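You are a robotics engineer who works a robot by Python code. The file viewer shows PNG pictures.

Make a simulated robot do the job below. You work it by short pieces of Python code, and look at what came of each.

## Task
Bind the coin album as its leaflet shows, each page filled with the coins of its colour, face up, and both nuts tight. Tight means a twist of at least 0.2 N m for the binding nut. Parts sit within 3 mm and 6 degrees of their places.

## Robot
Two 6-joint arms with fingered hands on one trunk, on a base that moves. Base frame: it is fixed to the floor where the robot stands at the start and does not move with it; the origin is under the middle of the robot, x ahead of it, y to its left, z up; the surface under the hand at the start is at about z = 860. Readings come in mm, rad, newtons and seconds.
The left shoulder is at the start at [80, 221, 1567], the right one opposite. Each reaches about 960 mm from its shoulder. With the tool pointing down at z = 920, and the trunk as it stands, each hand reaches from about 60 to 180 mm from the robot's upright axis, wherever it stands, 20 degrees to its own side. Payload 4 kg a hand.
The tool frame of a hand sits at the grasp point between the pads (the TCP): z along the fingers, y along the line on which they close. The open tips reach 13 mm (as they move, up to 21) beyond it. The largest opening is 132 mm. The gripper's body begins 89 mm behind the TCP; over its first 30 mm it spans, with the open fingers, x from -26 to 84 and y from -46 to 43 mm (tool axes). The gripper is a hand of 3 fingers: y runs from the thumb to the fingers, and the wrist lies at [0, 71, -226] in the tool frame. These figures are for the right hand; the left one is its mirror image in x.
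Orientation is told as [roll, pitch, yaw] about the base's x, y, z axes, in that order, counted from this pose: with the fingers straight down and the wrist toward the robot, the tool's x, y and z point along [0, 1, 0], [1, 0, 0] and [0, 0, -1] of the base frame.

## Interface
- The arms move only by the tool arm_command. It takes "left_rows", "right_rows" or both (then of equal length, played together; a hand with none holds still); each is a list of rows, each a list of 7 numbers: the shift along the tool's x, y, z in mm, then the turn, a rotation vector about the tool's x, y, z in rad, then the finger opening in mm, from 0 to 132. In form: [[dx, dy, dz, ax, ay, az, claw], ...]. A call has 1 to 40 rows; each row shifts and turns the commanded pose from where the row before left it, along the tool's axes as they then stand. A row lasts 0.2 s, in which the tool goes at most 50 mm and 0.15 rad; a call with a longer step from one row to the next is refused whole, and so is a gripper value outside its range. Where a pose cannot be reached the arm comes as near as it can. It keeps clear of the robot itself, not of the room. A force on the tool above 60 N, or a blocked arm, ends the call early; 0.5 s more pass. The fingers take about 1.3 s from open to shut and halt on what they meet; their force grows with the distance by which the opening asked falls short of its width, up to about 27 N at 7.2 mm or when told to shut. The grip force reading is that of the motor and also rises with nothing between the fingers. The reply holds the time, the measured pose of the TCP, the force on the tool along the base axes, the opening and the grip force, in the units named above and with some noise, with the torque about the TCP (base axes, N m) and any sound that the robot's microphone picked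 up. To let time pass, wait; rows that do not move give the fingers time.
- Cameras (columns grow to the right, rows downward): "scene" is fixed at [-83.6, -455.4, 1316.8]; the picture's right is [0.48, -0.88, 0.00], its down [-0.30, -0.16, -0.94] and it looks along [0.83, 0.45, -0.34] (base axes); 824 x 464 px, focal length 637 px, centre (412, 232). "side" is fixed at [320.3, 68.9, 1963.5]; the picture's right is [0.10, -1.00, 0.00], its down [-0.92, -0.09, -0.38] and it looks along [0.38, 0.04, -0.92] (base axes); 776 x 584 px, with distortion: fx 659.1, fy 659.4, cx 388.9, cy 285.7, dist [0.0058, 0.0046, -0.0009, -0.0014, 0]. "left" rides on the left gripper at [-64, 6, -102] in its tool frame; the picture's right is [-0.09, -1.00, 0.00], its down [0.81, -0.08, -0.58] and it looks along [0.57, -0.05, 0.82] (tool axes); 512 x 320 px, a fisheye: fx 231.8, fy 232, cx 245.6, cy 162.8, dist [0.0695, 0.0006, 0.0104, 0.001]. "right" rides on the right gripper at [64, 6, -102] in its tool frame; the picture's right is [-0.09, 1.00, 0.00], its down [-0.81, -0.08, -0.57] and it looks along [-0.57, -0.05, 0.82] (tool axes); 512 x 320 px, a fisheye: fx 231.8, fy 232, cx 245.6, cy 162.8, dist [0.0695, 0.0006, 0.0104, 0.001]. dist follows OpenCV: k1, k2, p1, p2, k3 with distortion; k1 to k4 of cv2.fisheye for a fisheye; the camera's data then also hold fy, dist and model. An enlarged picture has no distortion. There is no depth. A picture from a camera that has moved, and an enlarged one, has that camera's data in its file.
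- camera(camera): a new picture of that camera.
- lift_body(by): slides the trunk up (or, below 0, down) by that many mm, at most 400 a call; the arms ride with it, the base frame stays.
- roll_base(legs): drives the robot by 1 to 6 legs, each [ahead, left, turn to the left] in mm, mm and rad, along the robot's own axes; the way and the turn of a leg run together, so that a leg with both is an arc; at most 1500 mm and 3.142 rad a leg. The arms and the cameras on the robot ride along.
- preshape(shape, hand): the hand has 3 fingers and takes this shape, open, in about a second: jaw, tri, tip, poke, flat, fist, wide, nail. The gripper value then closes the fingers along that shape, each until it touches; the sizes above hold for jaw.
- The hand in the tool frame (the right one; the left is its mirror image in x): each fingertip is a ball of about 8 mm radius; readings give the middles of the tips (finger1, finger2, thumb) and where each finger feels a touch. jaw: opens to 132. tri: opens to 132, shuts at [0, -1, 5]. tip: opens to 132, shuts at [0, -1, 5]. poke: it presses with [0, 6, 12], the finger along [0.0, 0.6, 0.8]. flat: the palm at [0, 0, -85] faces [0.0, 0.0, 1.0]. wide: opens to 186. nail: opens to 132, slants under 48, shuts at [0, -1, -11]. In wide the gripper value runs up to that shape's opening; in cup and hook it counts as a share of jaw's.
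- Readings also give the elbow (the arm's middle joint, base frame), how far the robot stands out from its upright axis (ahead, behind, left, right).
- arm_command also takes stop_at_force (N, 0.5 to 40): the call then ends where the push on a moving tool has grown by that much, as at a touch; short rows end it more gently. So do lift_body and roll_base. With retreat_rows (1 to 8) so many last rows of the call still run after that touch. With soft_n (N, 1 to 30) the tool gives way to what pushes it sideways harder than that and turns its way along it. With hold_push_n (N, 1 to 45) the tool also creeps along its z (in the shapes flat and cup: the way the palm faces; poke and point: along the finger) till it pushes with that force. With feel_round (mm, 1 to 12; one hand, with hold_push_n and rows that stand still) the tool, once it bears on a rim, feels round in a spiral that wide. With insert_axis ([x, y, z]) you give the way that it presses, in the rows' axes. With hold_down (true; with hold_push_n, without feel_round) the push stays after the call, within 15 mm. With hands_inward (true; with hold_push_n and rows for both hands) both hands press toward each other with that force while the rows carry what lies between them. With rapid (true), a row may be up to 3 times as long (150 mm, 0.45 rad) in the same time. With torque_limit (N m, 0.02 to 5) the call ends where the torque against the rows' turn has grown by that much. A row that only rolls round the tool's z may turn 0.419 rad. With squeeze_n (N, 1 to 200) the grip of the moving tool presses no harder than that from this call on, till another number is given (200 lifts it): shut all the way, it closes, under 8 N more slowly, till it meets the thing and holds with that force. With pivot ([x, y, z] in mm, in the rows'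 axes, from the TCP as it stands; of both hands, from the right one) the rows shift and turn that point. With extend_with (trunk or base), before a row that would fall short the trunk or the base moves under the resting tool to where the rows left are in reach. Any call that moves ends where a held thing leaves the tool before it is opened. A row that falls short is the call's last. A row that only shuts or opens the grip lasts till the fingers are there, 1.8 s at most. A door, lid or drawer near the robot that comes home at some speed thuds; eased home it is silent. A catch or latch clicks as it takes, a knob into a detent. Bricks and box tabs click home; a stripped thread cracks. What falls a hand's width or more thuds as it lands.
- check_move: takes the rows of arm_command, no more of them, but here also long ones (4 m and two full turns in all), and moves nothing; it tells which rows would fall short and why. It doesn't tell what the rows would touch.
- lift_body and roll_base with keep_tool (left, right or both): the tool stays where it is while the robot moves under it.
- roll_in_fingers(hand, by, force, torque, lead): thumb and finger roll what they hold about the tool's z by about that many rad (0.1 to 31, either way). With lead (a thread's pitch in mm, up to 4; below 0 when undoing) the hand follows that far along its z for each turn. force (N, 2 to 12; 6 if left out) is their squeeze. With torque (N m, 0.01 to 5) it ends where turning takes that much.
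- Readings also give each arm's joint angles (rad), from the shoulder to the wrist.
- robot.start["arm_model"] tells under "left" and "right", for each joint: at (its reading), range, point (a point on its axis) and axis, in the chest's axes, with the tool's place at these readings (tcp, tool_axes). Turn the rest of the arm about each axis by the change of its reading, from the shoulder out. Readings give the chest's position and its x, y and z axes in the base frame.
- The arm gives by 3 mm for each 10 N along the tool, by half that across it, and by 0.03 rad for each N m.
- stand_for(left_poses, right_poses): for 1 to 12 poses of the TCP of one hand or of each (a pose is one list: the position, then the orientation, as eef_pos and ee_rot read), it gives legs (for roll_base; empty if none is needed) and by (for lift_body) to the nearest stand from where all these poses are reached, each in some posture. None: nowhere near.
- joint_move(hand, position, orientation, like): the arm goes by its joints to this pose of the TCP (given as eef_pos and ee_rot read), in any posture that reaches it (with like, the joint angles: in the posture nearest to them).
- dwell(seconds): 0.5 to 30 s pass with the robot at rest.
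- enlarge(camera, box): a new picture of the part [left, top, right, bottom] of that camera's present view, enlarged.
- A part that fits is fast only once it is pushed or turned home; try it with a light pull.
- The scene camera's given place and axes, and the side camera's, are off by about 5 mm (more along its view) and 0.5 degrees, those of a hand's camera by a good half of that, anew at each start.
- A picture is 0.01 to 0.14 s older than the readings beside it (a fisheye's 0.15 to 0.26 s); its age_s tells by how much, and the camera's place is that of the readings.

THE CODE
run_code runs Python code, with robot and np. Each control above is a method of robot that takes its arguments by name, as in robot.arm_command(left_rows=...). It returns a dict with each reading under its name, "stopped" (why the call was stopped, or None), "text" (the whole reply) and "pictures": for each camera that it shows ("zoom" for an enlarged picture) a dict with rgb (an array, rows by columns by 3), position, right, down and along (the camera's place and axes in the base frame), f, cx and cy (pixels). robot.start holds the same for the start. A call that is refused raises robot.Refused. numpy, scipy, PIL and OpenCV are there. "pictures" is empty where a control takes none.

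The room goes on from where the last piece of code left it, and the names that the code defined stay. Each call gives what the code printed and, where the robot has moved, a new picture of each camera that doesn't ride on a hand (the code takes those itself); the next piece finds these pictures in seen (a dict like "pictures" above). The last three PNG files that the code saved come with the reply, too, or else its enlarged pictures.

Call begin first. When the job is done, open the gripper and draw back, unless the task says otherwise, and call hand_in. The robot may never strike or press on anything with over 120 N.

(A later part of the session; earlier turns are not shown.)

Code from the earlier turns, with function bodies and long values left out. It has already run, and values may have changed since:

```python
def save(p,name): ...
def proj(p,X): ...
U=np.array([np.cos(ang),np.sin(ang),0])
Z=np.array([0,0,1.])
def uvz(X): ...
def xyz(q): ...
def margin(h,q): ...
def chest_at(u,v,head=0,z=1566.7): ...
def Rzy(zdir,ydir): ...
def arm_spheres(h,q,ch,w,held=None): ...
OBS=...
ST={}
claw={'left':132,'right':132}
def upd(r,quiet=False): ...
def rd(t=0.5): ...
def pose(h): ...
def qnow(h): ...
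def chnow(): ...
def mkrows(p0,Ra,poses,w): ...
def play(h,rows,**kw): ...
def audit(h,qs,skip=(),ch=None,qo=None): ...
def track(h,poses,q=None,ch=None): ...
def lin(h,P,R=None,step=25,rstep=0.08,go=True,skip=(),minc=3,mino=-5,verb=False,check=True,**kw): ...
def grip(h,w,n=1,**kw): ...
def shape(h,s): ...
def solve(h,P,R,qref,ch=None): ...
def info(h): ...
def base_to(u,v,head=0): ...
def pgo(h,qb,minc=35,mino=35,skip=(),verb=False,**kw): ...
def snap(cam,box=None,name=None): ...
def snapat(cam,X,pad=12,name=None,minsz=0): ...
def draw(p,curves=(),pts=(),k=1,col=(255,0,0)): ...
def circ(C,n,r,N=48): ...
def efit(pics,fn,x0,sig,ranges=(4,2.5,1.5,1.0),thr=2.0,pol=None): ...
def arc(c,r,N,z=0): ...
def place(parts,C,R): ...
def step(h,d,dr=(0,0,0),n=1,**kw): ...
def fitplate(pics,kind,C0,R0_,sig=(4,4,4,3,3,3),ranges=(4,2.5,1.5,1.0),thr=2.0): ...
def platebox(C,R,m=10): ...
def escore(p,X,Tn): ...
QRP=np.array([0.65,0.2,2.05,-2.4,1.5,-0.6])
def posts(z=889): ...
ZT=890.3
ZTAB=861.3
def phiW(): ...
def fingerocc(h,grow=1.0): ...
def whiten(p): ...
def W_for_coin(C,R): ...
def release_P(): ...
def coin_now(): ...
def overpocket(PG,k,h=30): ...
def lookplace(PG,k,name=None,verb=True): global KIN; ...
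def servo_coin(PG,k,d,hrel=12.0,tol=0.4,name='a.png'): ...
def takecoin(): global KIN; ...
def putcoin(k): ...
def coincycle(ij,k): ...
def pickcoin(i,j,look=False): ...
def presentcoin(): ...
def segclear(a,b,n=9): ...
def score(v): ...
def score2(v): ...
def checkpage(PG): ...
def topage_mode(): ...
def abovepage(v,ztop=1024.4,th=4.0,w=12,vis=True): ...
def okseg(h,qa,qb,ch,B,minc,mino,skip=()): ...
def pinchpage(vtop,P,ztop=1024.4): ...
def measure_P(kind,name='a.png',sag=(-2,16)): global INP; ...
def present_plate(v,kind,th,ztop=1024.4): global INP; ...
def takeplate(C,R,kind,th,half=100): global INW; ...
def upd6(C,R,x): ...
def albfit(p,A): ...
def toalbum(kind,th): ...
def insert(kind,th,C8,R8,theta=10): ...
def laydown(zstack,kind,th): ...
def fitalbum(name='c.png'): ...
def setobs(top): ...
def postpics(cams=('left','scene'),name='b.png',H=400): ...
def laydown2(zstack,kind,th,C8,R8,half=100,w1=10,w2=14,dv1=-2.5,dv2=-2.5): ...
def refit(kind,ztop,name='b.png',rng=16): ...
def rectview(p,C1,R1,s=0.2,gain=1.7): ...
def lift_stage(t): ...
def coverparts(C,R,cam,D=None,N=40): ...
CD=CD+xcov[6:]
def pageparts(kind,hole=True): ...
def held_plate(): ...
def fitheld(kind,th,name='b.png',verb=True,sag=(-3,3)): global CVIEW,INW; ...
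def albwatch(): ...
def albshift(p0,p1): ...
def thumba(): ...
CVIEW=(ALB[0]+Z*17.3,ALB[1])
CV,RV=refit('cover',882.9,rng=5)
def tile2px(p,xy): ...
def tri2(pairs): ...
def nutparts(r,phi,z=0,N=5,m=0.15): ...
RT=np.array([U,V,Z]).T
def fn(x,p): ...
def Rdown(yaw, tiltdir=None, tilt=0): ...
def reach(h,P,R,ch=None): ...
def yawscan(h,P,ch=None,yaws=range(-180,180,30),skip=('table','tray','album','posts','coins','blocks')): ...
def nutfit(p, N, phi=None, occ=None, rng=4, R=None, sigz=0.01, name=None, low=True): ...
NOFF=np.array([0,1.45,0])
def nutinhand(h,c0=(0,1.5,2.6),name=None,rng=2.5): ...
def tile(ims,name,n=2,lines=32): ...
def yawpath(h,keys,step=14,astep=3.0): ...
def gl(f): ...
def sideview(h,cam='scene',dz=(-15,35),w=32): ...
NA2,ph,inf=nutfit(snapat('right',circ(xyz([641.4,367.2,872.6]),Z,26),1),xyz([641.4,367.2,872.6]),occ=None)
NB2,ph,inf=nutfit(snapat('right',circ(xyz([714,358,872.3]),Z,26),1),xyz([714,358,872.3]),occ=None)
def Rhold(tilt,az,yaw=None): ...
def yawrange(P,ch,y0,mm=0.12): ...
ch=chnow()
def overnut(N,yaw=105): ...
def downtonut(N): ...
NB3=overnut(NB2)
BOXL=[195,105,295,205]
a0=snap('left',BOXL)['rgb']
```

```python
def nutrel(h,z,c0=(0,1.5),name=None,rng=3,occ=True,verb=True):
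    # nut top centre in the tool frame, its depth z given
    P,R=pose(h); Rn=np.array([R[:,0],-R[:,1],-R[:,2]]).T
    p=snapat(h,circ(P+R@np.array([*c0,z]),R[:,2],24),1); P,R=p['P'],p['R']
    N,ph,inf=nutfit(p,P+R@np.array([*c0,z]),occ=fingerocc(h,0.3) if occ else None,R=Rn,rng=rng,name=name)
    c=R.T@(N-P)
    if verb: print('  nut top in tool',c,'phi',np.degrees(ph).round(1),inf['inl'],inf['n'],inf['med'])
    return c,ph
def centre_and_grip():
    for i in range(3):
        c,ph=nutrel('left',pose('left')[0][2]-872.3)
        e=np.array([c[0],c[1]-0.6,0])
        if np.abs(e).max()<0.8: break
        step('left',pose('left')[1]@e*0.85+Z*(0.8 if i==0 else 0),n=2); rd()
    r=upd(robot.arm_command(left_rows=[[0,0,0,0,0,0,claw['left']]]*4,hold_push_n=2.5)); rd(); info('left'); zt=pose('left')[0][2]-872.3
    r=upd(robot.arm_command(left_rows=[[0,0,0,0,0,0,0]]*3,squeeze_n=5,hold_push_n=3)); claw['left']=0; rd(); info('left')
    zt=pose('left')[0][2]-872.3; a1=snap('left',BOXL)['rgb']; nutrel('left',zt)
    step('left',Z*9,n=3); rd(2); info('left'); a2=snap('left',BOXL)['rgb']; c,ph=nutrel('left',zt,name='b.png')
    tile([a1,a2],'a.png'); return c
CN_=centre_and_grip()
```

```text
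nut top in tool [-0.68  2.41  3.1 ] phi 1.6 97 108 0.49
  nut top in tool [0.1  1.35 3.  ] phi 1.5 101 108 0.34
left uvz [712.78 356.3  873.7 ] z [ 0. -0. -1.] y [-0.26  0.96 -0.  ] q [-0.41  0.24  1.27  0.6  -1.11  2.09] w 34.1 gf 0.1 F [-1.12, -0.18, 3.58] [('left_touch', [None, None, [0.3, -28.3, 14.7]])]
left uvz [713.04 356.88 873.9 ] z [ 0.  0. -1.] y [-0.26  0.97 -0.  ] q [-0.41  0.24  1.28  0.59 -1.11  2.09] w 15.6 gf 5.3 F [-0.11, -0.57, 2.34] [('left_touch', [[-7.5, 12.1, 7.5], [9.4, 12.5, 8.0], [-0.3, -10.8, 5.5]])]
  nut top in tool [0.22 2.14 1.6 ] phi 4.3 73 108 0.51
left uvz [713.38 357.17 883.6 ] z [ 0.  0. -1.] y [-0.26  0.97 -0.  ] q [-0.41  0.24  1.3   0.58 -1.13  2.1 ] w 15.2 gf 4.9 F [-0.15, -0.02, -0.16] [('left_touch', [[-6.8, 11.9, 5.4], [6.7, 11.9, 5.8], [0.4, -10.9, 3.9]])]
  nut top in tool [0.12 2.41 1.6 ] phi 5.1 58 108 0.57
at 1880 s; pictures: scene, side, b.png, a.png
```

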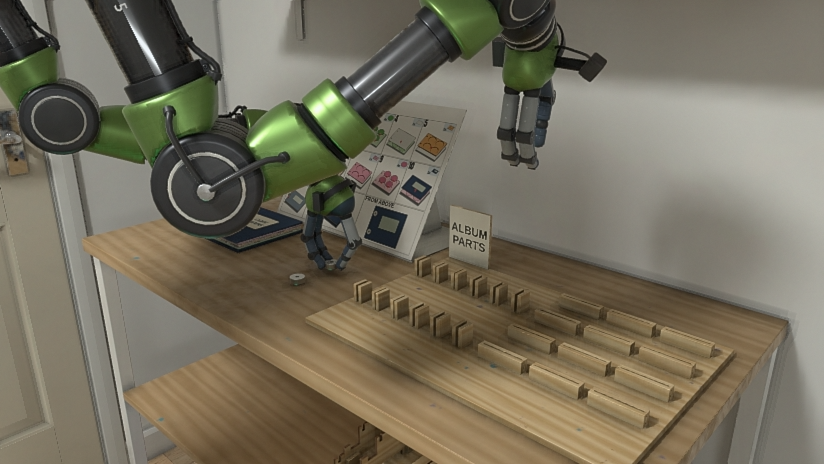

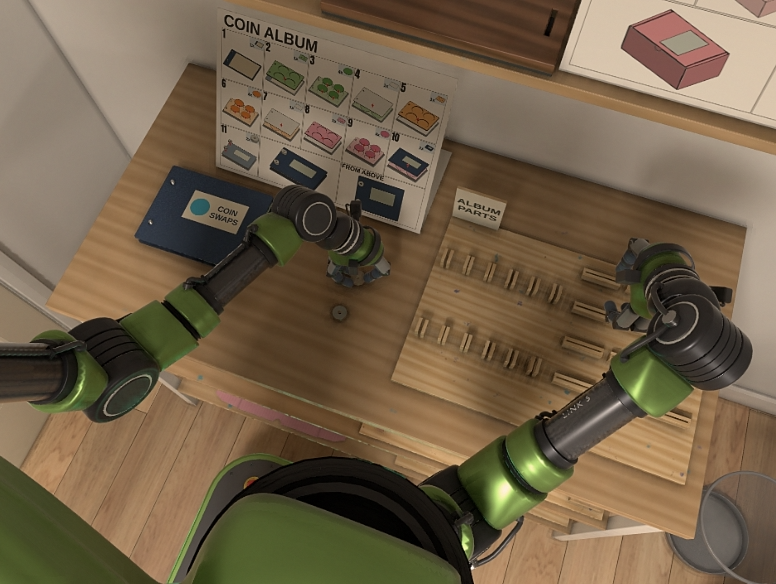

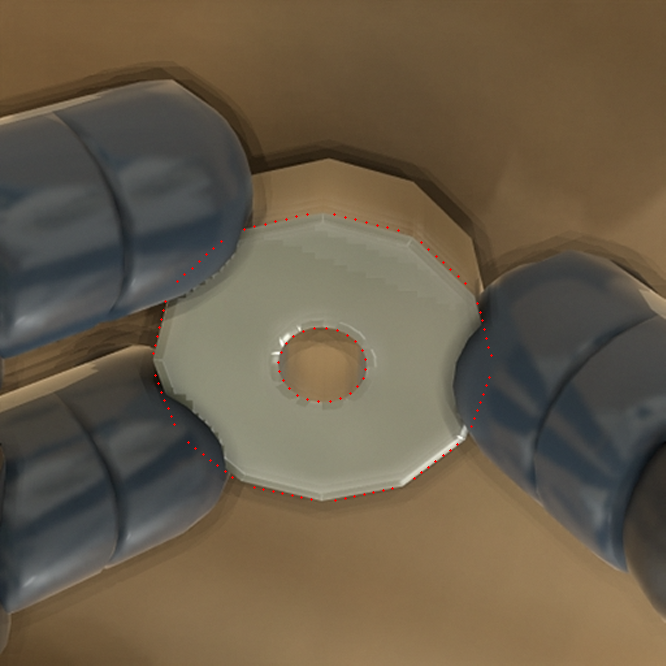

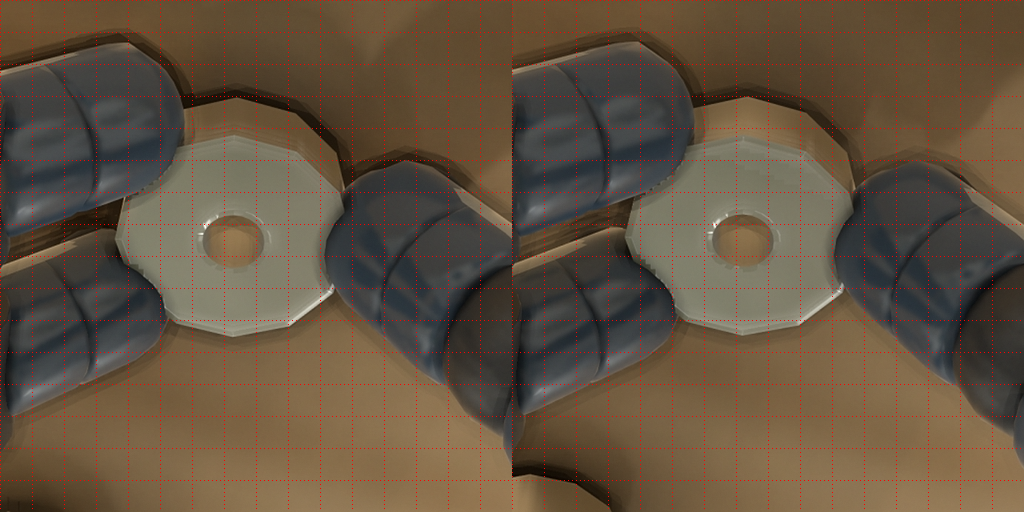

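```python
CN_=np.array([-0.3,2.3,2.4]); del OBS['nutB']
X1=uvz(posts()[1]); step('left',Z*40,n=4); rd()
Pa,Ra,ps=yawpath('left',[(720,420,940,110),(750,640,945,150),(X1[0]+2.3,X1[1],940,178)])
qs=track('left',ps); a=audit('left',qs,skip=('table',)); print(len(ps),a,np.round(qs[-1],2)); assert a['room'][0]>10 and a['margin']>0.05
r=play('left',mkrows(Pa,Ra,ps,0)); rd(); info('left'); assert not r['stopped']
p=snap('left',[130,0,360,230]); save(draw(p,[circ(X,Z,2.2,12) for X in posts(ZT)]+[circ(X,Z,3.7,16) for X in posts(882.9)]+[place(coverparts(CV,RV,p['position']),CV,RV)[0]],k=1.6),'a.png')
p=snapat('left',circ(posts(ZT)[1],Z,22),1); save(draw(p,[circ(X,Z,2.2,12) for X in posts(ZT)]+[circ(X,Z,3.7,16) for X in posts(882.9)],k=1.3),'b.png')
```

```text
31 {'room': (35.3, 'posts', 6), 'other': (317.4, (19, 18)), 'body': 94.3, 'margin': 0.26, 'minJ6': 1.06} [ 0.32  0.24  1.47  0.26 -1.06  2.74]
left uvz [779.29 754.87 937.2 ] z [ 0. -0. -1.] y [-1.    0.04 -0.  ] q [ 0.32  0.23  1.48  0.26 -1.05  2.73] w 14.6 gf 5.0 F [-0.07, -0.11, 0.12] [('left_touch', [[-6.8, 12.5, 4.9], [6.9, 11.6, 5.2], [0.2, -9.9, 4.3]])]
at 1889 s; pictures: scene, side, a.png, b.png
```

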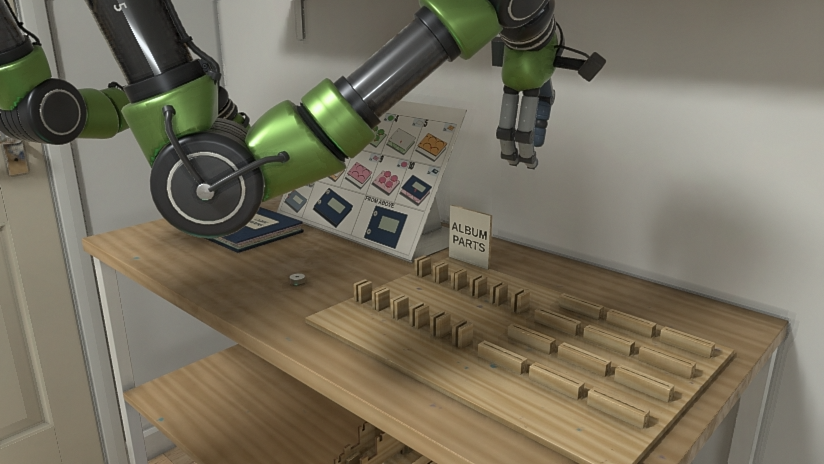

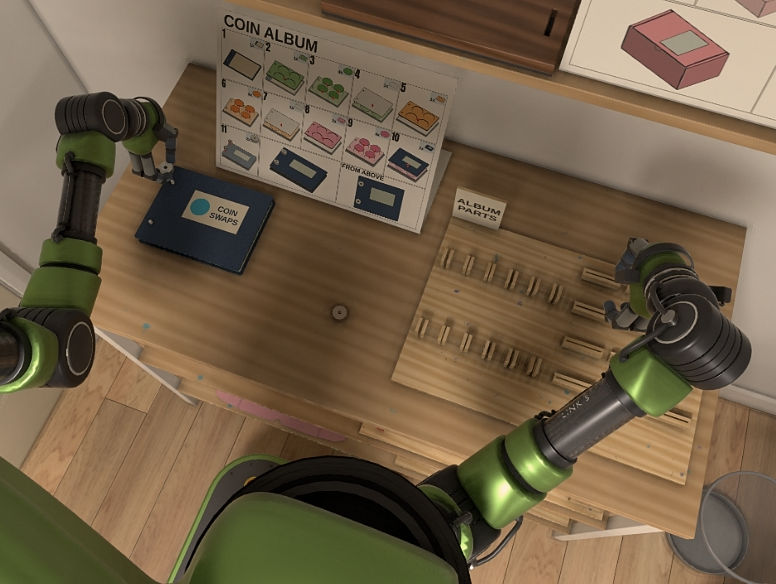

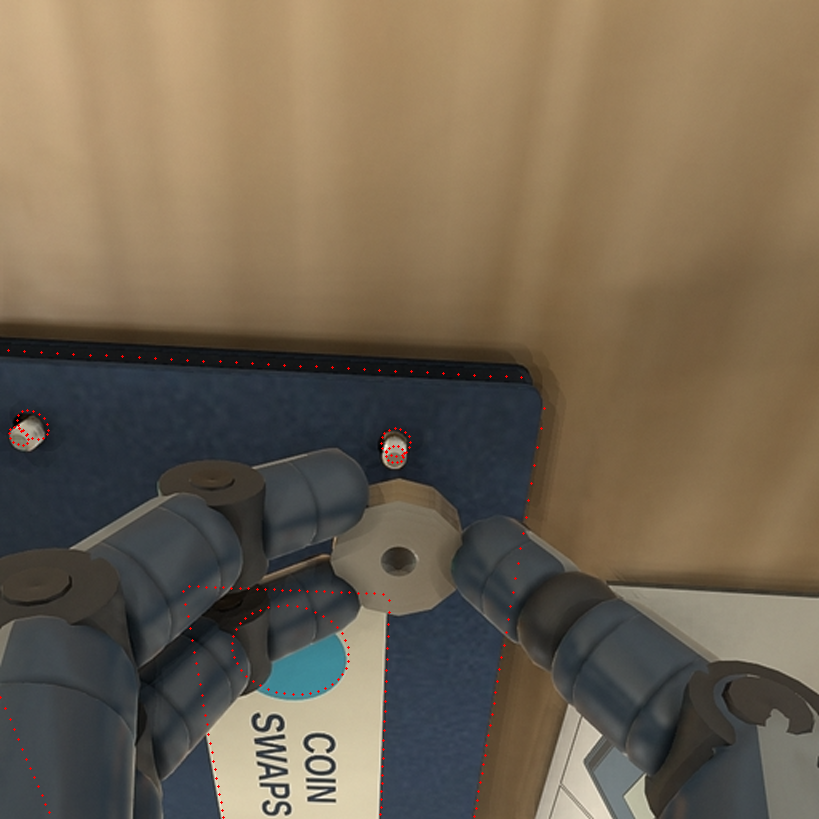

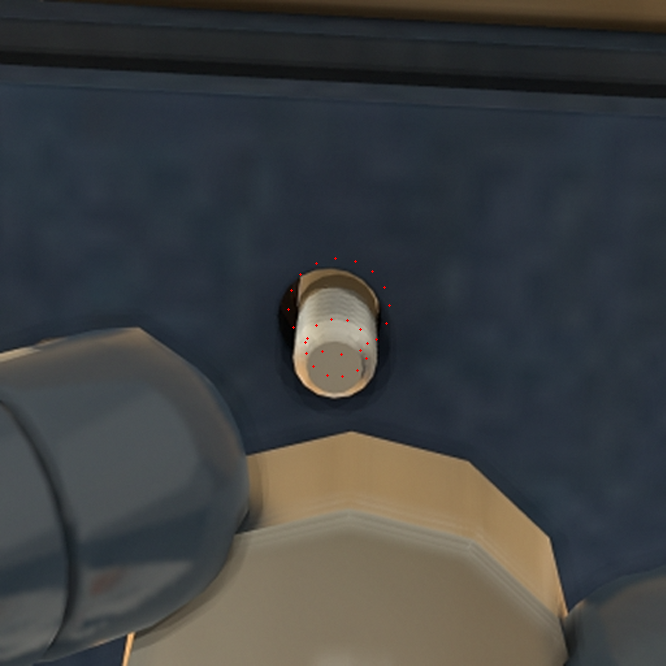

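```python
def posttop(p,X,rng=2.5):
    parts=[arc((0,0),2.05,24)]; Xs,Ts=place(parts,X,RT)
    best=max((escore(p,Xs+xyz([a,b,0]),Ts),a,b) for a in np.arange(-rng,rng+.1,0.25) for b in np.arange(-rng,rng+.1,0.25))
    X0=X+xyz([best[1],best[2],0]); fn=lambda x,p: place([arc((0,0),2.05+x[2],24)],X0+xyz([x[0],x[1],0]),RT)
    x,inf=efit([p],fn,np.zeros(3),[1,1,0.1],ranges=(0.35,0.25),thr=0.7); return X0+xyz([x[0],x[1],0]),fn(x,p)[0],inf
def cut(p,cur,H=400):
    im=draw(p,cur,k=H/p['rgb'].shape[0])[:H-1]; w=im.shape[1]; return im[:,w//2-H//2:w//2+H//2]
XP=posts(ZT)[1]
pl=snapat('left',circ(XP,Z,9),1); ps_=snapat('side',circ(XP,Z,9),1)
Xl,c1,i1=posttop(pl,XP); Xs,c2,i2=posttop(ps_,XP,rng=1.0); print(uvz(Xl),i1['inl'],uvz(Xs),i2['inl'])
XT,e=tri2([(pl,proj(pl,Xl[None])[0]),(ps_,proj(ps_,Xs[None])[0])]); print('post',uvz(XT),e)
P,R=pose('left'); N0=P+R@CN_
pn=snapat('left',circ(N0,Z,20),1); Nl,ph,inf=nutfit(pn,N0,occ=fingerocc('left',0.3),rng=2); print(R.T@(Nl-P),inf['inl'])
pn2=snapat('side',circ(N0,Z,20),1); Ns,ph2,inf2=nutfit(pn2,Nl,phi=ph,occ=fingerocc('left',0.3),rng=3); print(uvz(Nl),uvz(Ns),inf2['inl'])
NT,e=tri2([(pn,proj(pn,Nl[None])[0]),(pn2,proj(pn2,Ns[None])[0])]); print('nut',uvz(NT),e,'in tool',R.T@(NT-P),'post-nut',uvz(XT-NT))
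save(np.hstack([cut(pl,[c1]),cut(ps_,[c2]),cut(pn,[place(nutparts(13,ph)+[arc((0,0),3.3,24)],Nl,RT)[0]]),cut(pn2,[place(nutparts(13,ph2)+[arc((0,0),3.3,24)],Ns,RT)[0]])]),'a.png')
```

```text
[775.75 754.31 890.3 ] 15 [776.05 755.54 890.3 ] 17
post [775.65 754.86 891.43] [np.float64(0.11), np.float64(0.11)]
[1.63 1.87 2.4 ] 61
[777.37 753.31 934.79] [777.65 754.05 934.79] 62
nut [777.36 753.69 935.39] [np.float64(0.0), np.float64(0.0)] in tool [1.25 1.89 1.8 ] post-nut [ -1.72   1.17 -43.96]
at 1889 s; pictures: a.png
```

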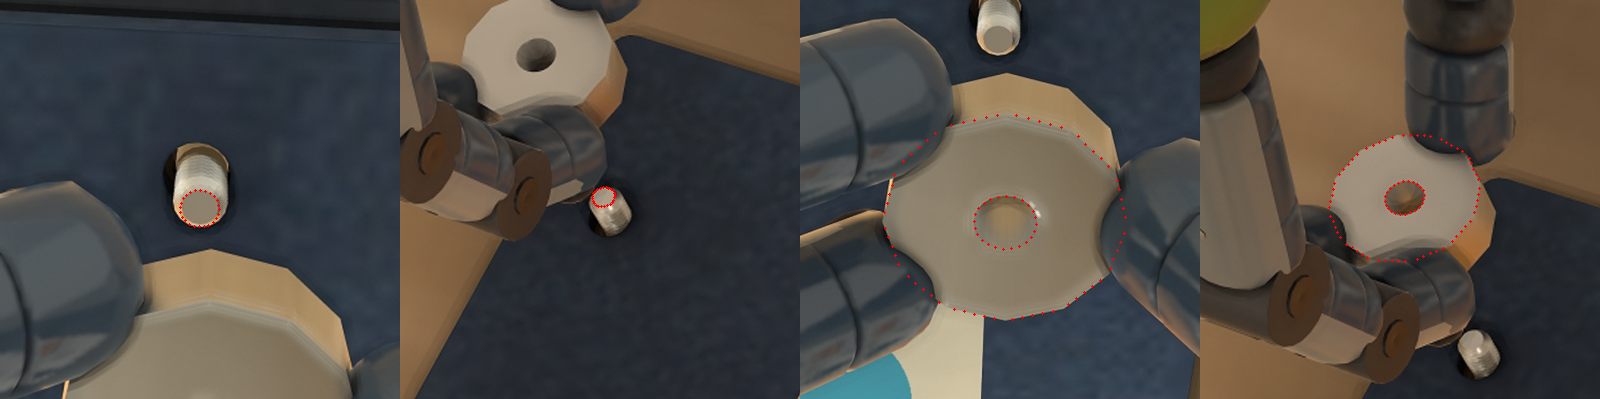

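```python
def nutsil(C,R,ph,cam,N=6):
    # outer silhouette of the head as seen from cam, and the hole's rim
    o=(np.array(cam)-C)@R; top=nutparts(13.0,ph,z=-0.4,N=N); lo=nutparts(13.0,ph,z=-8.6,N=N); out=[]
    for k in range(12):
        n=np.array([np.cos(ph+(k+.5)*np.pi/6),np.sin(ph+(k+.5)*np.pi/6)]); s=(n@o[:2]-12.56)/np.linalg.norm(o[:2])
        if s>0.12: out.append(lo[k])
        elif s<-0.05: out.append(top[k])
    return out+[arc((0,0),3.3,20,)]
def occmask(p,occ):
    def mask(X):
        d=X-p['position']; L=np.linalg.norm(d,axis=1); d=d/L[:,None]; m=np.zeros(len(X),bool)
        for s in occ:
            w=s[:3]-p['position']; m|=(np.linalg.norm(w-(d@w)[:,None]*d,axis=1)<s[3])&(d@w<L+6)
        return m
    p['mask']=mask
def nut3d(N0,ph=None,cams=('left','side'),name=None,rng=2,sig=(2,2,2,1.5,1.5,3),verb=True):
    occ=fingerocc('left',0.3); pics=[snapat(c,np.vstack([circ(N0,Z,19),circ(N0-Z*9,Z,19)]),1) for c in cams]
    N1,ph,inf=nutfit(pics[0],N0,phi=ph,occ=occ,rng=rng)
    for p in pics: occmask(p,occ)
    fn=lambda x,p: place(nutsil(N1,RT,ph,p['position']),*upd6(N1,RT,x))
    x,inf=efit(pics,fn,np.zeros(6),list(sig),ranges=(1.3,0.8,0.5,0.35),thr=1.0); C,R=upd6(N1,RT,x)
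    if verb: print('  nut',uvz(C),'tilt',np.degrees(uvz(R[:,2])[:2]).round(1),'phi',np.degrees(ph+x[5]/100).round(1),inf['inl'],inf['n'],inf['med'])
    if name: save(np.hstack([cut(p,[fn(x,p)[0][~p['mask'](fn(x,p)[0])]],600) for p in pics]),name)
    return C,R,ph+x[5]/100
P,R=pose('left'); Cn,Rn,ph=nut3d(NT); print(uvz(XT-Cn))
e=XT+Z*(12+4)-Cn; step('left',e,n=6,stop_at_force=1.5); rd()
for i in range(4):
    P2,R2=pose('left'); Cn,Rn,ph=nut3d(Cn+P2-P,ph,name='a.png'); P=P2; e=XT+Z*(12+3)-Cn; print('err',uvz(e),'in tool',R2.T@(Cn-P2))
    if np.abs(e[:2]).max()<0.35: break
    step('left',e*[0.85,0.85,0.5],n=1,stop_at_force=1.5); rd()
```

```text
nut [777.38 753.78 935.38] tilt [-1.7  0.1] phi 3.1 57 166 0.75
[ -1.73   1.08 -43.95]
  nut [774.64 755.65 907.35] tilt [-1.9  0.9] phi 2.7 54 166 0.56
err [ 1.01 -0.79 -0.92] in tool [0.71 2.41 1.25]
  nut [777.28 753.97 906.63] tilt [0.3 0.6] phi 1.1 46 166 0.62
err [-1.63  0.89 -0.2 ] in tool [1.18 2.65 1.66]
  nut [774.8  756.24 908.63] tilt [-1.1  3.6] phi 2.2 58 166 0.36
err [ 0.85 -1.38 -2.2 ] in tool [-0.01  2.94  1.27]
  nut [776.36 754.03 905.24] tilt [-1.6  0.7] phi 3.0 50 166 0.62
err [-0.71  0.84  1.19] in tool [1.52 2.01 1.76]
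at 1896 s; pictures: scene, side, a.png
```

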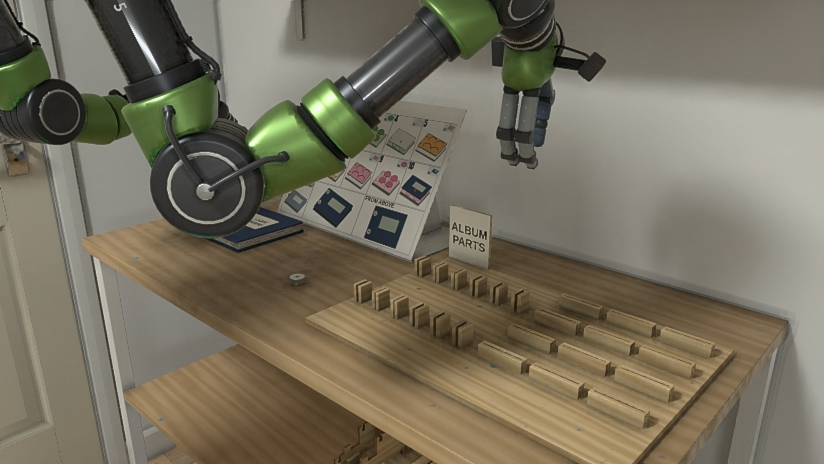

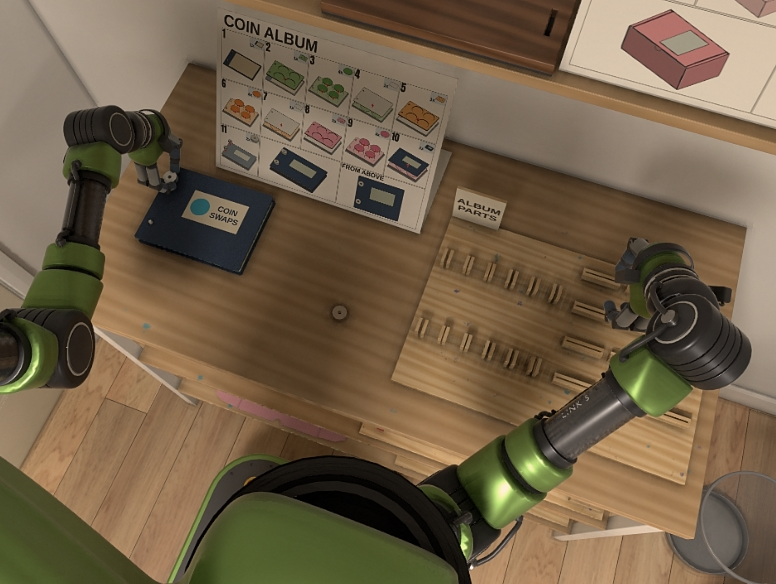

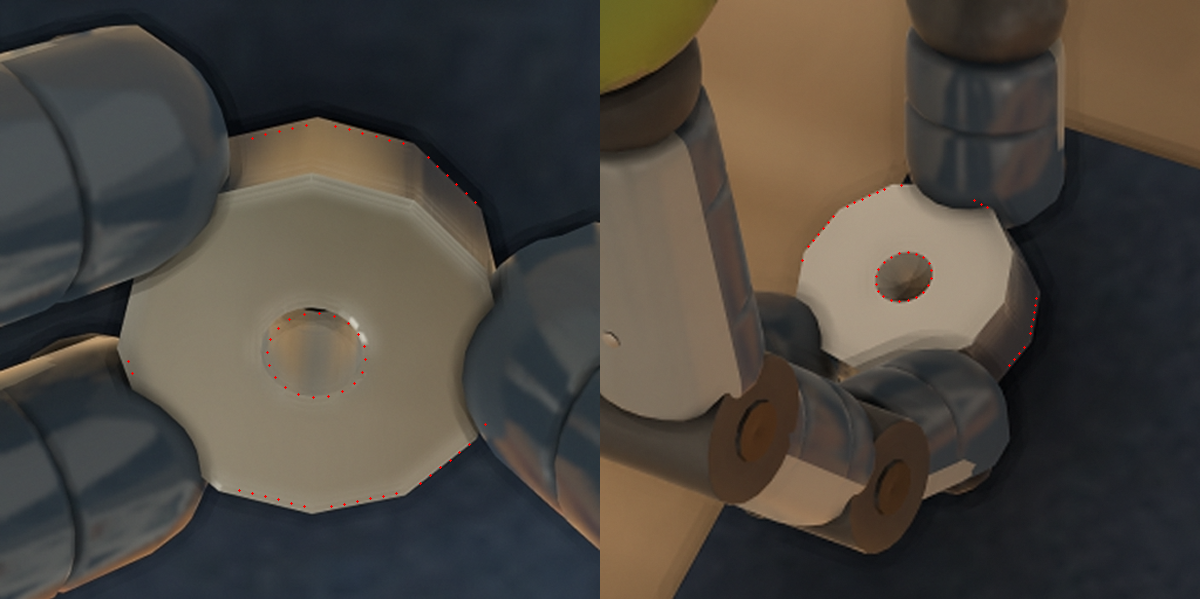

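```python
def camfix(name=None,verb=False):
    # where the cover appears in the left picture, relative to its known pose: the error of the pose reading
    p=snap('left',[110,30,380,300]); occ=np.vstack([fingerocc('left',2.0),np.r_[pose('left')[0]-Z*6,19][None]]); 
    def mask(X):
        d=X-p['position']; L=np.linalg.norm(d,axis=1); d=d/L[:,None]; m=np.zeros(len(X),bool)
        for s in occ:
            w=s[:3]-p['position']; m|=np.linalg.norm(w-(d@w)[:,None]*d,axis=1)<s[3]
        return m
    p['mask']=mask; a0,a1,hw=CD[:3]
    parts=coverparts(CV,RV,p['position'],N=60); parts=[parts[0],parts[3]]+parts[4:]
    fn=lambda x,p: place(parts,*upd6(CV,RV,x))
    x,inf=efit([p],fn,np.zeros(6),[2,2,2,0.05,0.05,0.3],ranges=(2.0,1.2,0.7),thr=1.0); C,R=upd6(CV,RV,x)
    if verb: print('  camfix',x,inf['inl'],inf['n'],inf['med'])
    if name: X=fn(x,p)[0]; save(draw(p,[X[~mask(X)]],k=1.5),name)
    return C+R@np.array([-88,0,0])-(CV+RV@np.array([-88,0,0]))
dlt=camfix('b.png',True); print(uvz(dlt))
```

```text
camfix [-0.79 -0.31  1.82  0.   -0.01 -0.27] 161 256 0.22
[-0.07  0.79  1.82]
at 1896 s; pictures: b.png
```

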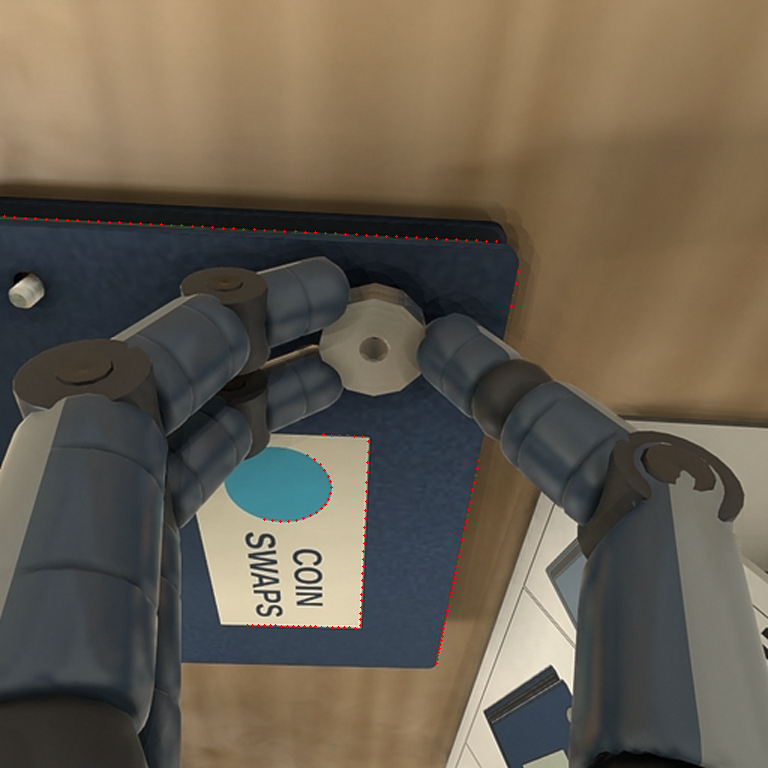

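```python
def nut3d(N0,ph=None,name=None,rng=2,sig=(2,2,2,1.0,1.0,3),verb=True,cams=('left','side')):
    dl=camfix(); occ=fingerocc('left',0.3); occ[:,:3]-=dl
    pics=[snapat(c,np.vstack([circ(N0,Z,19),circ(N0-Z*9,Z,19)])+(dl if c=='left' else 0),1) for c in cams]
    pics[0]['position']=np.array(pics[0]['position'])-dl
    N1,ph,inf=nutfit(pics[0],N0,phi=ph,occ=occ,rng=rng)
    for p in pics: occmask(p,occ)
    def fn(x,p):
        C,R=upd6(N1,RT,x[:6]); X,Tn=place(nutsil(N1,RT,ph,p['position']),C,R)
        if p['cam']=='left': X=C+(X-C)*(1+x[6]/100)
        return X,Tn
    x,inf=efit(pics,fn,np.r_[np.zeros(6),2.0],list(sig)+[3],ranges=(1.3,0.8,0.5,0.35),thr=1.0); C,R=upd6(N1,RT,x[:6]); P,Rt=pose('left')
    if verb: print('  nut',uvz(C),'tilt',np.degrees(uvz(R[:,2])[:2]).round(1),'phi',np.degrees(ph+x[5]/100).round(1),inf['inl'],inf['med'],'sc',x[6].round(1),'dl',uvz(dl),'in tool',Rt.T@(C+dl-P))
    if name: save(np.hstack([cut(p,[fn(x,p)[0][~p['mask'](fn(x,p)[0])]],600) for p in pics]),name)
    return C,R,ph+x[5]/100
XS1=Xs.copy(); Cn=Cn-dlt*0.6
for i in range(6):
    Cn,Rn,ph=nut3d(Cn,ph,name='a.png'); e=XS1+Z*(12+2.5)-Cn; print('err',uvz(e))
    if np.abs(e[:2]).max()<0.35 and abs(e[2])<1.5: break
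    step('left',e*[0.55,0.55,0.4],n=2); rd(); Cn=Cn+e*0.6
```

```text
nut [775.93 754.75 905.06] tilt [-0.6  0.9] phi 2.1 60 0.55 sc 1.0 dl [-0.07  0.79  1.82] in tool [0.14 2.22 1.11]
err [ 0.12  0.79 -0.26]
  nut [776.37 755.33 905.2 ] tilt [-1.1  1.2] phi 1.8 72 0.39 sc 0.2 dl [-0.03  0.88  1.85] in tool [0.07 2.1  1.24]
err [-0.32  0.21 -0.4 ]
at 1897 s; pictures: scene, side, a.png
```

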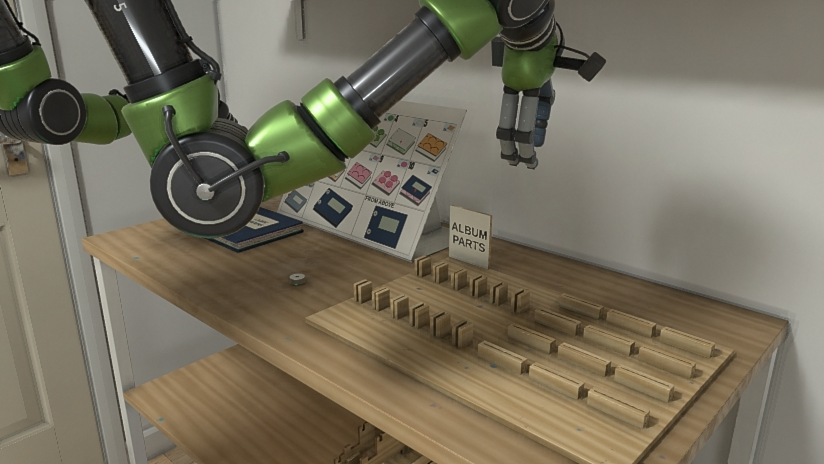

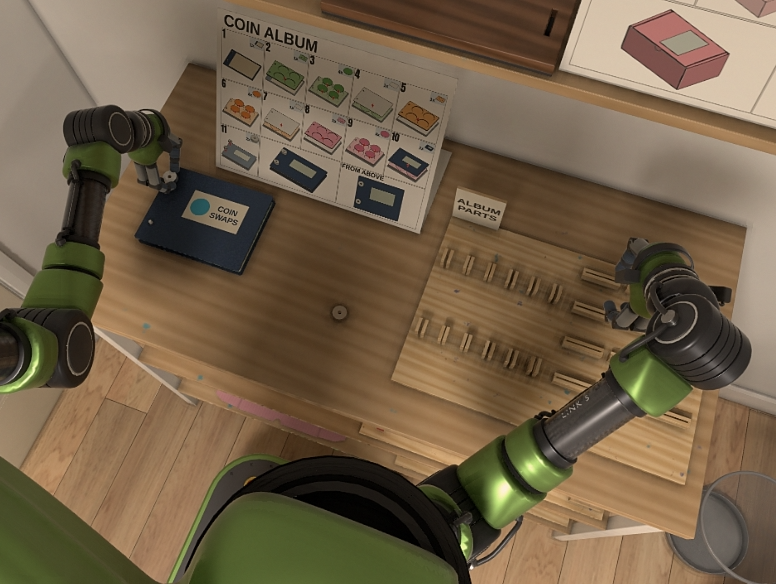

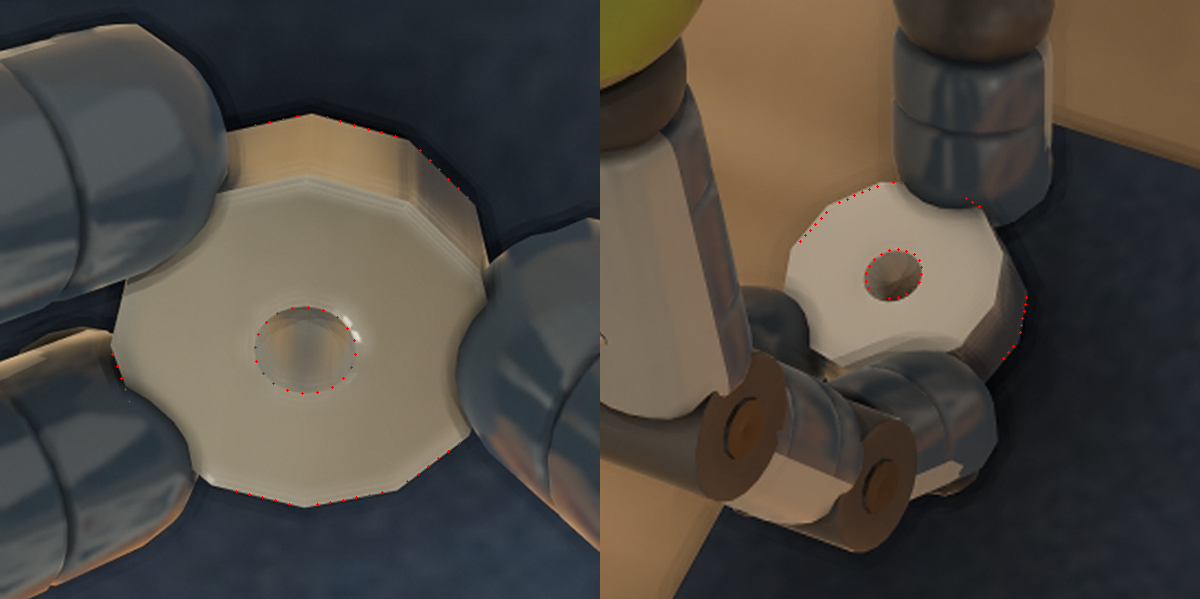

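```python
for i in range(8):
    e=XS1-Cn; r=step('left',np.r_[e[:2]*0.5,-1.1],n=2); rd(); F=np.array(ST['left_mean force'])
    Cn,Rn,ph=nut3d(Cn+np.r_[e[:2]*0.5,-1.0],ph,name='a.png'); print(i,'off',uvz(XS1-Cn)[:2],'top over cover',(Cn[2]-882.9).round(2),'F',F)
    if F[2]>1.5 or Cn[2]<882.9+13.5: break
info('left')
```

```text
nut [776.21 755.26 904.54] tilt [-1.   1.3] phi 2.3 71 0.45 sc 0.1 dl [-0.22  1.16  2.02] in tool [0.28 1.71 1.23]
0 off [-0.16  0.28] top over cover 21.64 F [0.15 0.27 0.21]
  nut [775.77 755.12 903.86] tilt [-0.8  1.2] phi 2.1 69 0.45 sc 0.2 dl [-0.35 -0.04  0.98] in tool [0.59 2.54 0.45]
1 off [0.28 0.42] top over cover 20.96 F [ 0.1  -0.15 -0.52]
  nut [776.09 755.68 903.14] tilt [-0.9  1.3] phi 2.2 68 0.48 sc 0.0 dl [-0.29  0.97  1.53] in tool [-0.37  2.25  0.62]
2 off [-0.04 -0.15] top over cover 20.24 F [-0.25  0.35 -0.15]
  nut [776.75 755.64 901.35] tilt [-0.8  1.2] phi 2.7 74 0.42 sc 0.1 dl [-0.16  0.86  1.9 ] in tool [0.45 1.35 0.24]
3 off [-0.7  -0.11] top over cover 18.45 F [-0.06  0.09 -0.47]
  nut [776.21 755.51 900.01] tilt [-0.7  1.4] phi 2.0 70 0.37 sc -0.0 dl [-0.44  1.4   1.42] in tool [-0.02  1.48  0.56]
4 off [-0.16  0.03] top over cover 17.11 F [0.32 0.   0.02]
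  nut [776.56 755.59 898.69] tilt [0.2 0.8] phi 3.0 66 0.36 sc -0.1 dl [-1.2   1.43  1.99] in tool [0.54 2.01 0.61]
5 off [-0.51 -0.06] top over cover 15.79 F [ 1.06  0.57 -0.67]
  nut [776.55 755.5  898.57] tilt [-0.1  0.7] phi 2.4 67 0.22 sc 0.1 dl [-1.13  1.47  2.03] in tool [0.56 1.84 0.29]
6 off [-0.5   0.03] top over cover 15.67 F [1.16 0.34 0.69]
  nut [776.51 755.45 898.57] tilt [-0.2  0.7] phi 2.4 68 0.32 sc 0.1 dl [-1.18  1.03  1.16] in tool [0.56 0.61 0.57]
7 off [-0.46  0.08] top over cover 15.67 F [ 0.95 -0.06  2.07]
left uvz [775.96 757.02 900.3 ] z [ 0. -0. -1.] y [-1.    0.04 -0.  ] q [ 0.33  0.23  1.38  0.28 -0.95  2.69] w 16.7 gf 4.5 F [0.95, -0.06, 2.07] [('left_touch', [[-7.2, 10.8, 4.7], [7.4, 10.4, 4.9], [-0.1, -11.3, 3.8]])]
at 1906 s; pictures: scene, side, a.png
```

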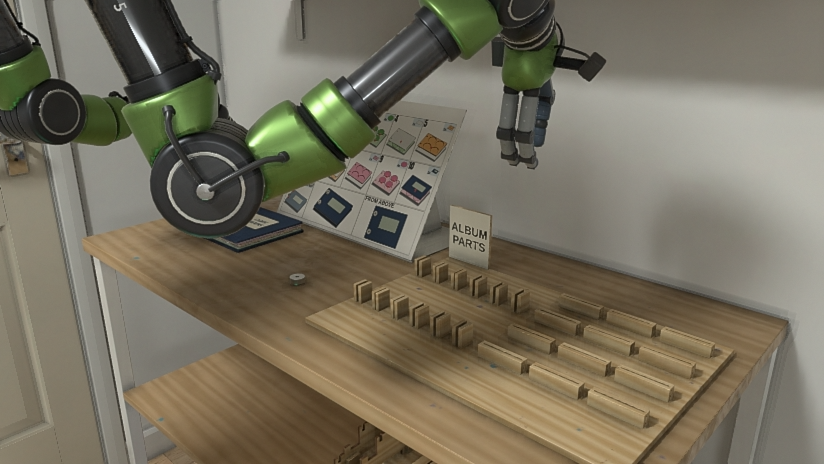

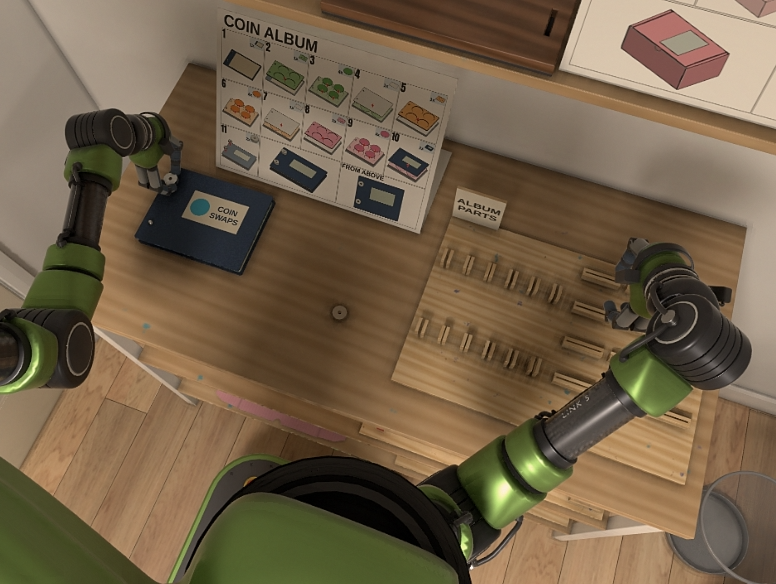

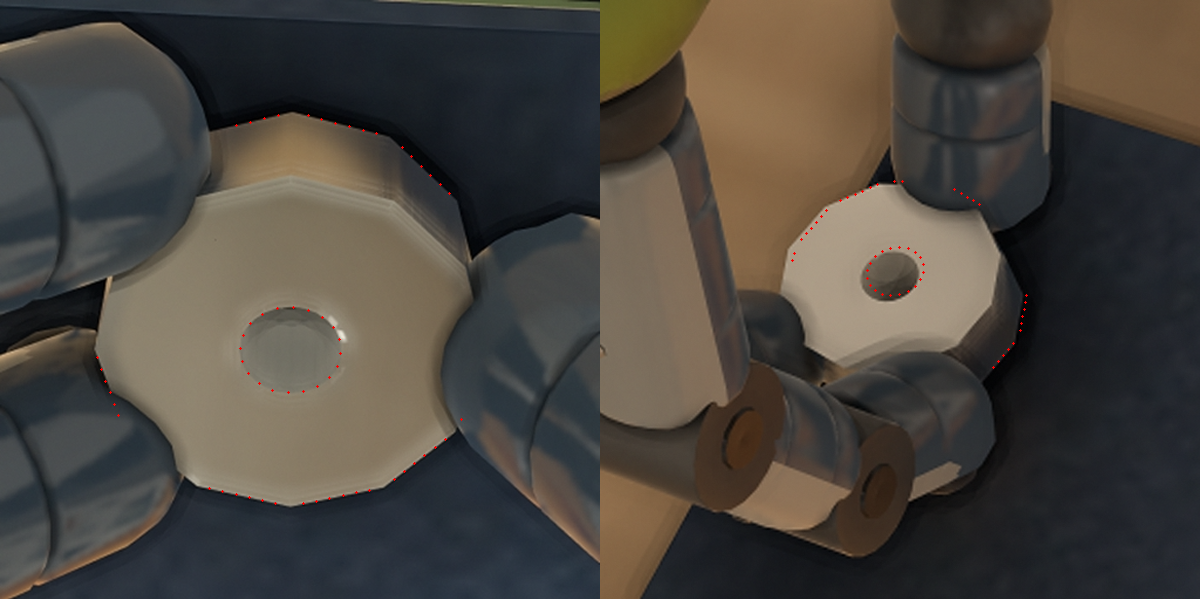

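```python
def yawL(): return np.degrees(np.arctan2(*uvz(pose('left')[1][:,1])[[1,0]]))%360
step('left',U*0.7,n=1); rd(); print(ST['left_mean force'])
r=upd(robot.arm_command(left_rows=[[0,0,0,0,0,0.1,0]]*18,pivot=[0.3,1.6,0],hold_push_n=2,torque_limit=0.12)); print(r['stopped'],[l for l in r['text'].split('\n') if 'sound' in l or 'heard' in l]); rd(); info('left'); print(yawL(),ST['left_wrist_torque'],ST['left_mean force'])
P,R=pose('left'); a=snap('left',BOXL)['rgb']; b=snapat('side',circ(Cn,Z,40),1)['rgb']; save(np.hstack([a,b[:512]]),'a.png')
```

```text
[-0.79, 0.71, 2.76]
None []
left uvz [775.29 754.78 901.  ] z [-0. -0. -1.] y [ 0.26  0.96 -0.  ] q [ 0.38  0.58  0.83  0.56 -1.84  0.96] w 17.1 gf 4.6 F [-0.04, -0.07, 0.48] [('left_touch', [[-6.9, 10.2, 5.1], [7.1, 12.2, 4.9], [-0.3, -10.2, 3.6]])]
74.74704738630184 [0.0, -0.01, 0.03] [-0.04, -0.07, 0.48]
at 1912 s; pictures: scene, side, a.png
```

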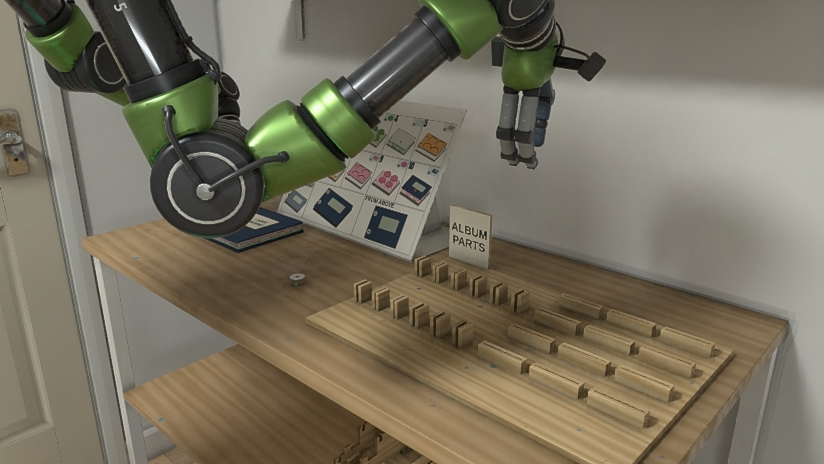

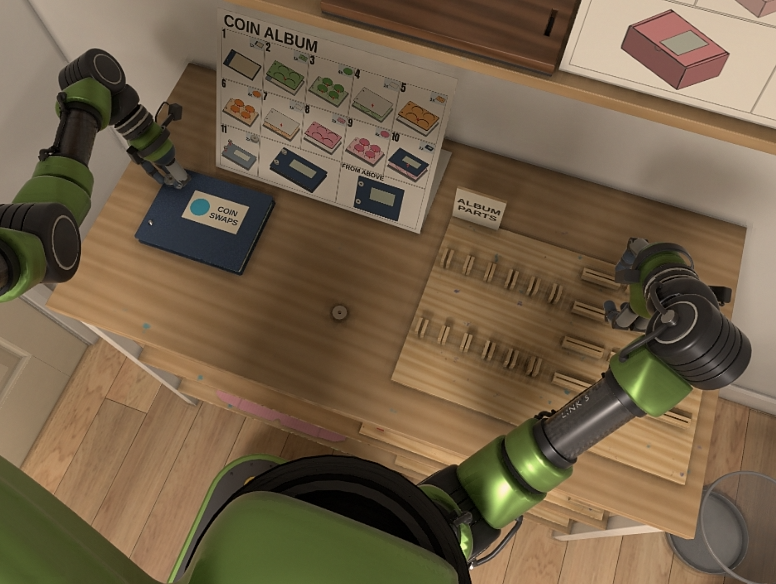

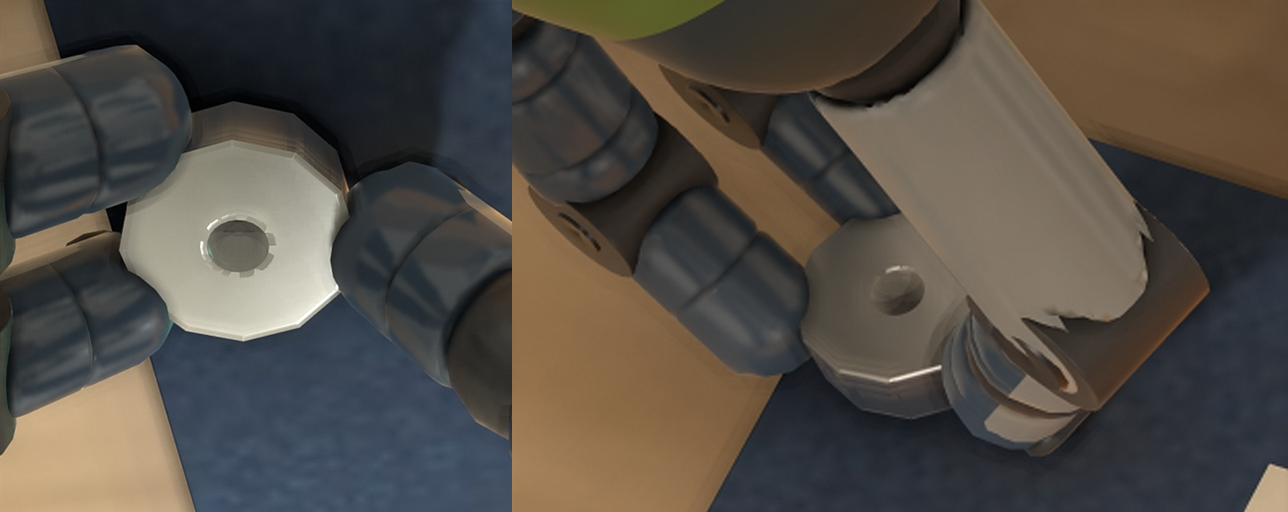

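```python
def covfit(verb=True):
    global CV,RV,CVIEW
    CVIEW=(CV,RV); p=snapat('side',platebox(CV,RV,10),2); occ=np.vstack([arm_spheres(h,qnow(h),chnow(),ST[h+'_width'],None) for h in ('left','right')]); occ[:,3]+=6
    def mask(X):
        d=X-p['position']; L=np.linalg.norm(d,axis=1); d=d/L[:,None]; w=occ[:,:3]-p['position']
        return (np.linalg.norm(w[None]-(d@w.T)[...,None]*d[:,None],axis=2)<occ[:,3]).any(1)
    p['mask']=mask; parts=pageparts('cover'); X,Tn=place(parts,np.zeros(3),np.eye(3)); k=~mask(CV+X@RV.T)
    best=max((escore(p,*[a_[k] for a_ in place(parts,*upd6(CV,RV,[a,t,0,0,0,y]))]),a,t,y) for a in np.arange(-4.5,5,1.5) for t in np.arange(-6,6.1,1.5) for y in (-6,-4,-2,0,2,4,6))
    C1,R1=upd6(CV,RV,[best[1],best[2],0,0,0,best[3]])
    CV,RV,x,inf=fitplate([p],'cover',C1,R1,sig=(4,4,0.001,0.001,0.001,3),ranges=(2.0,1.2,0.7))
    if verb: print('  cover',uvz(CV)[:2],'yaw',np.degrees(np.arctan2(*uvz(RV[:,1])[[1,0]])).round(2),inf['inl'],inf['med'])
def windback(ang_=1.8,w=30,piv=(0.3,1.6,0)):
    grip('left',w,n=1); n=int(np.ceil(ang_/0.2))
    r=upd(robot.arm_command(left_rows=[[0,0,0,0,0,-ang_/n,w]]*n,pivot=list(piv))); assert not r['stopped']; rd()
windback(); info('left'); covfit()
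Cn,Rn,ph=nut3d(Cn,None,name='a.png',rng=3); print('top over cover',(Cn[2]-882.9).round(2),'rel. hole',((Cn-CV)@RV)[:2])
```

```text
left uvz [777.88 756.37 899.9 ] z [ 0.  0. -1.] y [-1.    0.03  0.  ] q [ 0.33  0.23  1.37  0.28 -0.95  2.7 ] w 29.4 gf 0.0 F [0.41, 0.14, -0.21] []
  cover [731.13 668.29] yaw 0.36 267 0.33
  nut [776.33 755.55 898.51] tilt [-0.1  1. ] phi 22.0 100 0.31 sc -0.2 dl [-0.39  0.97  1.3 ] in tool [-0.08  1.94  0.1 ]
top over cover 15.61 rel. hole [-86.97  45.75]
at 1916 s; pictures: scene, side, a.png
```

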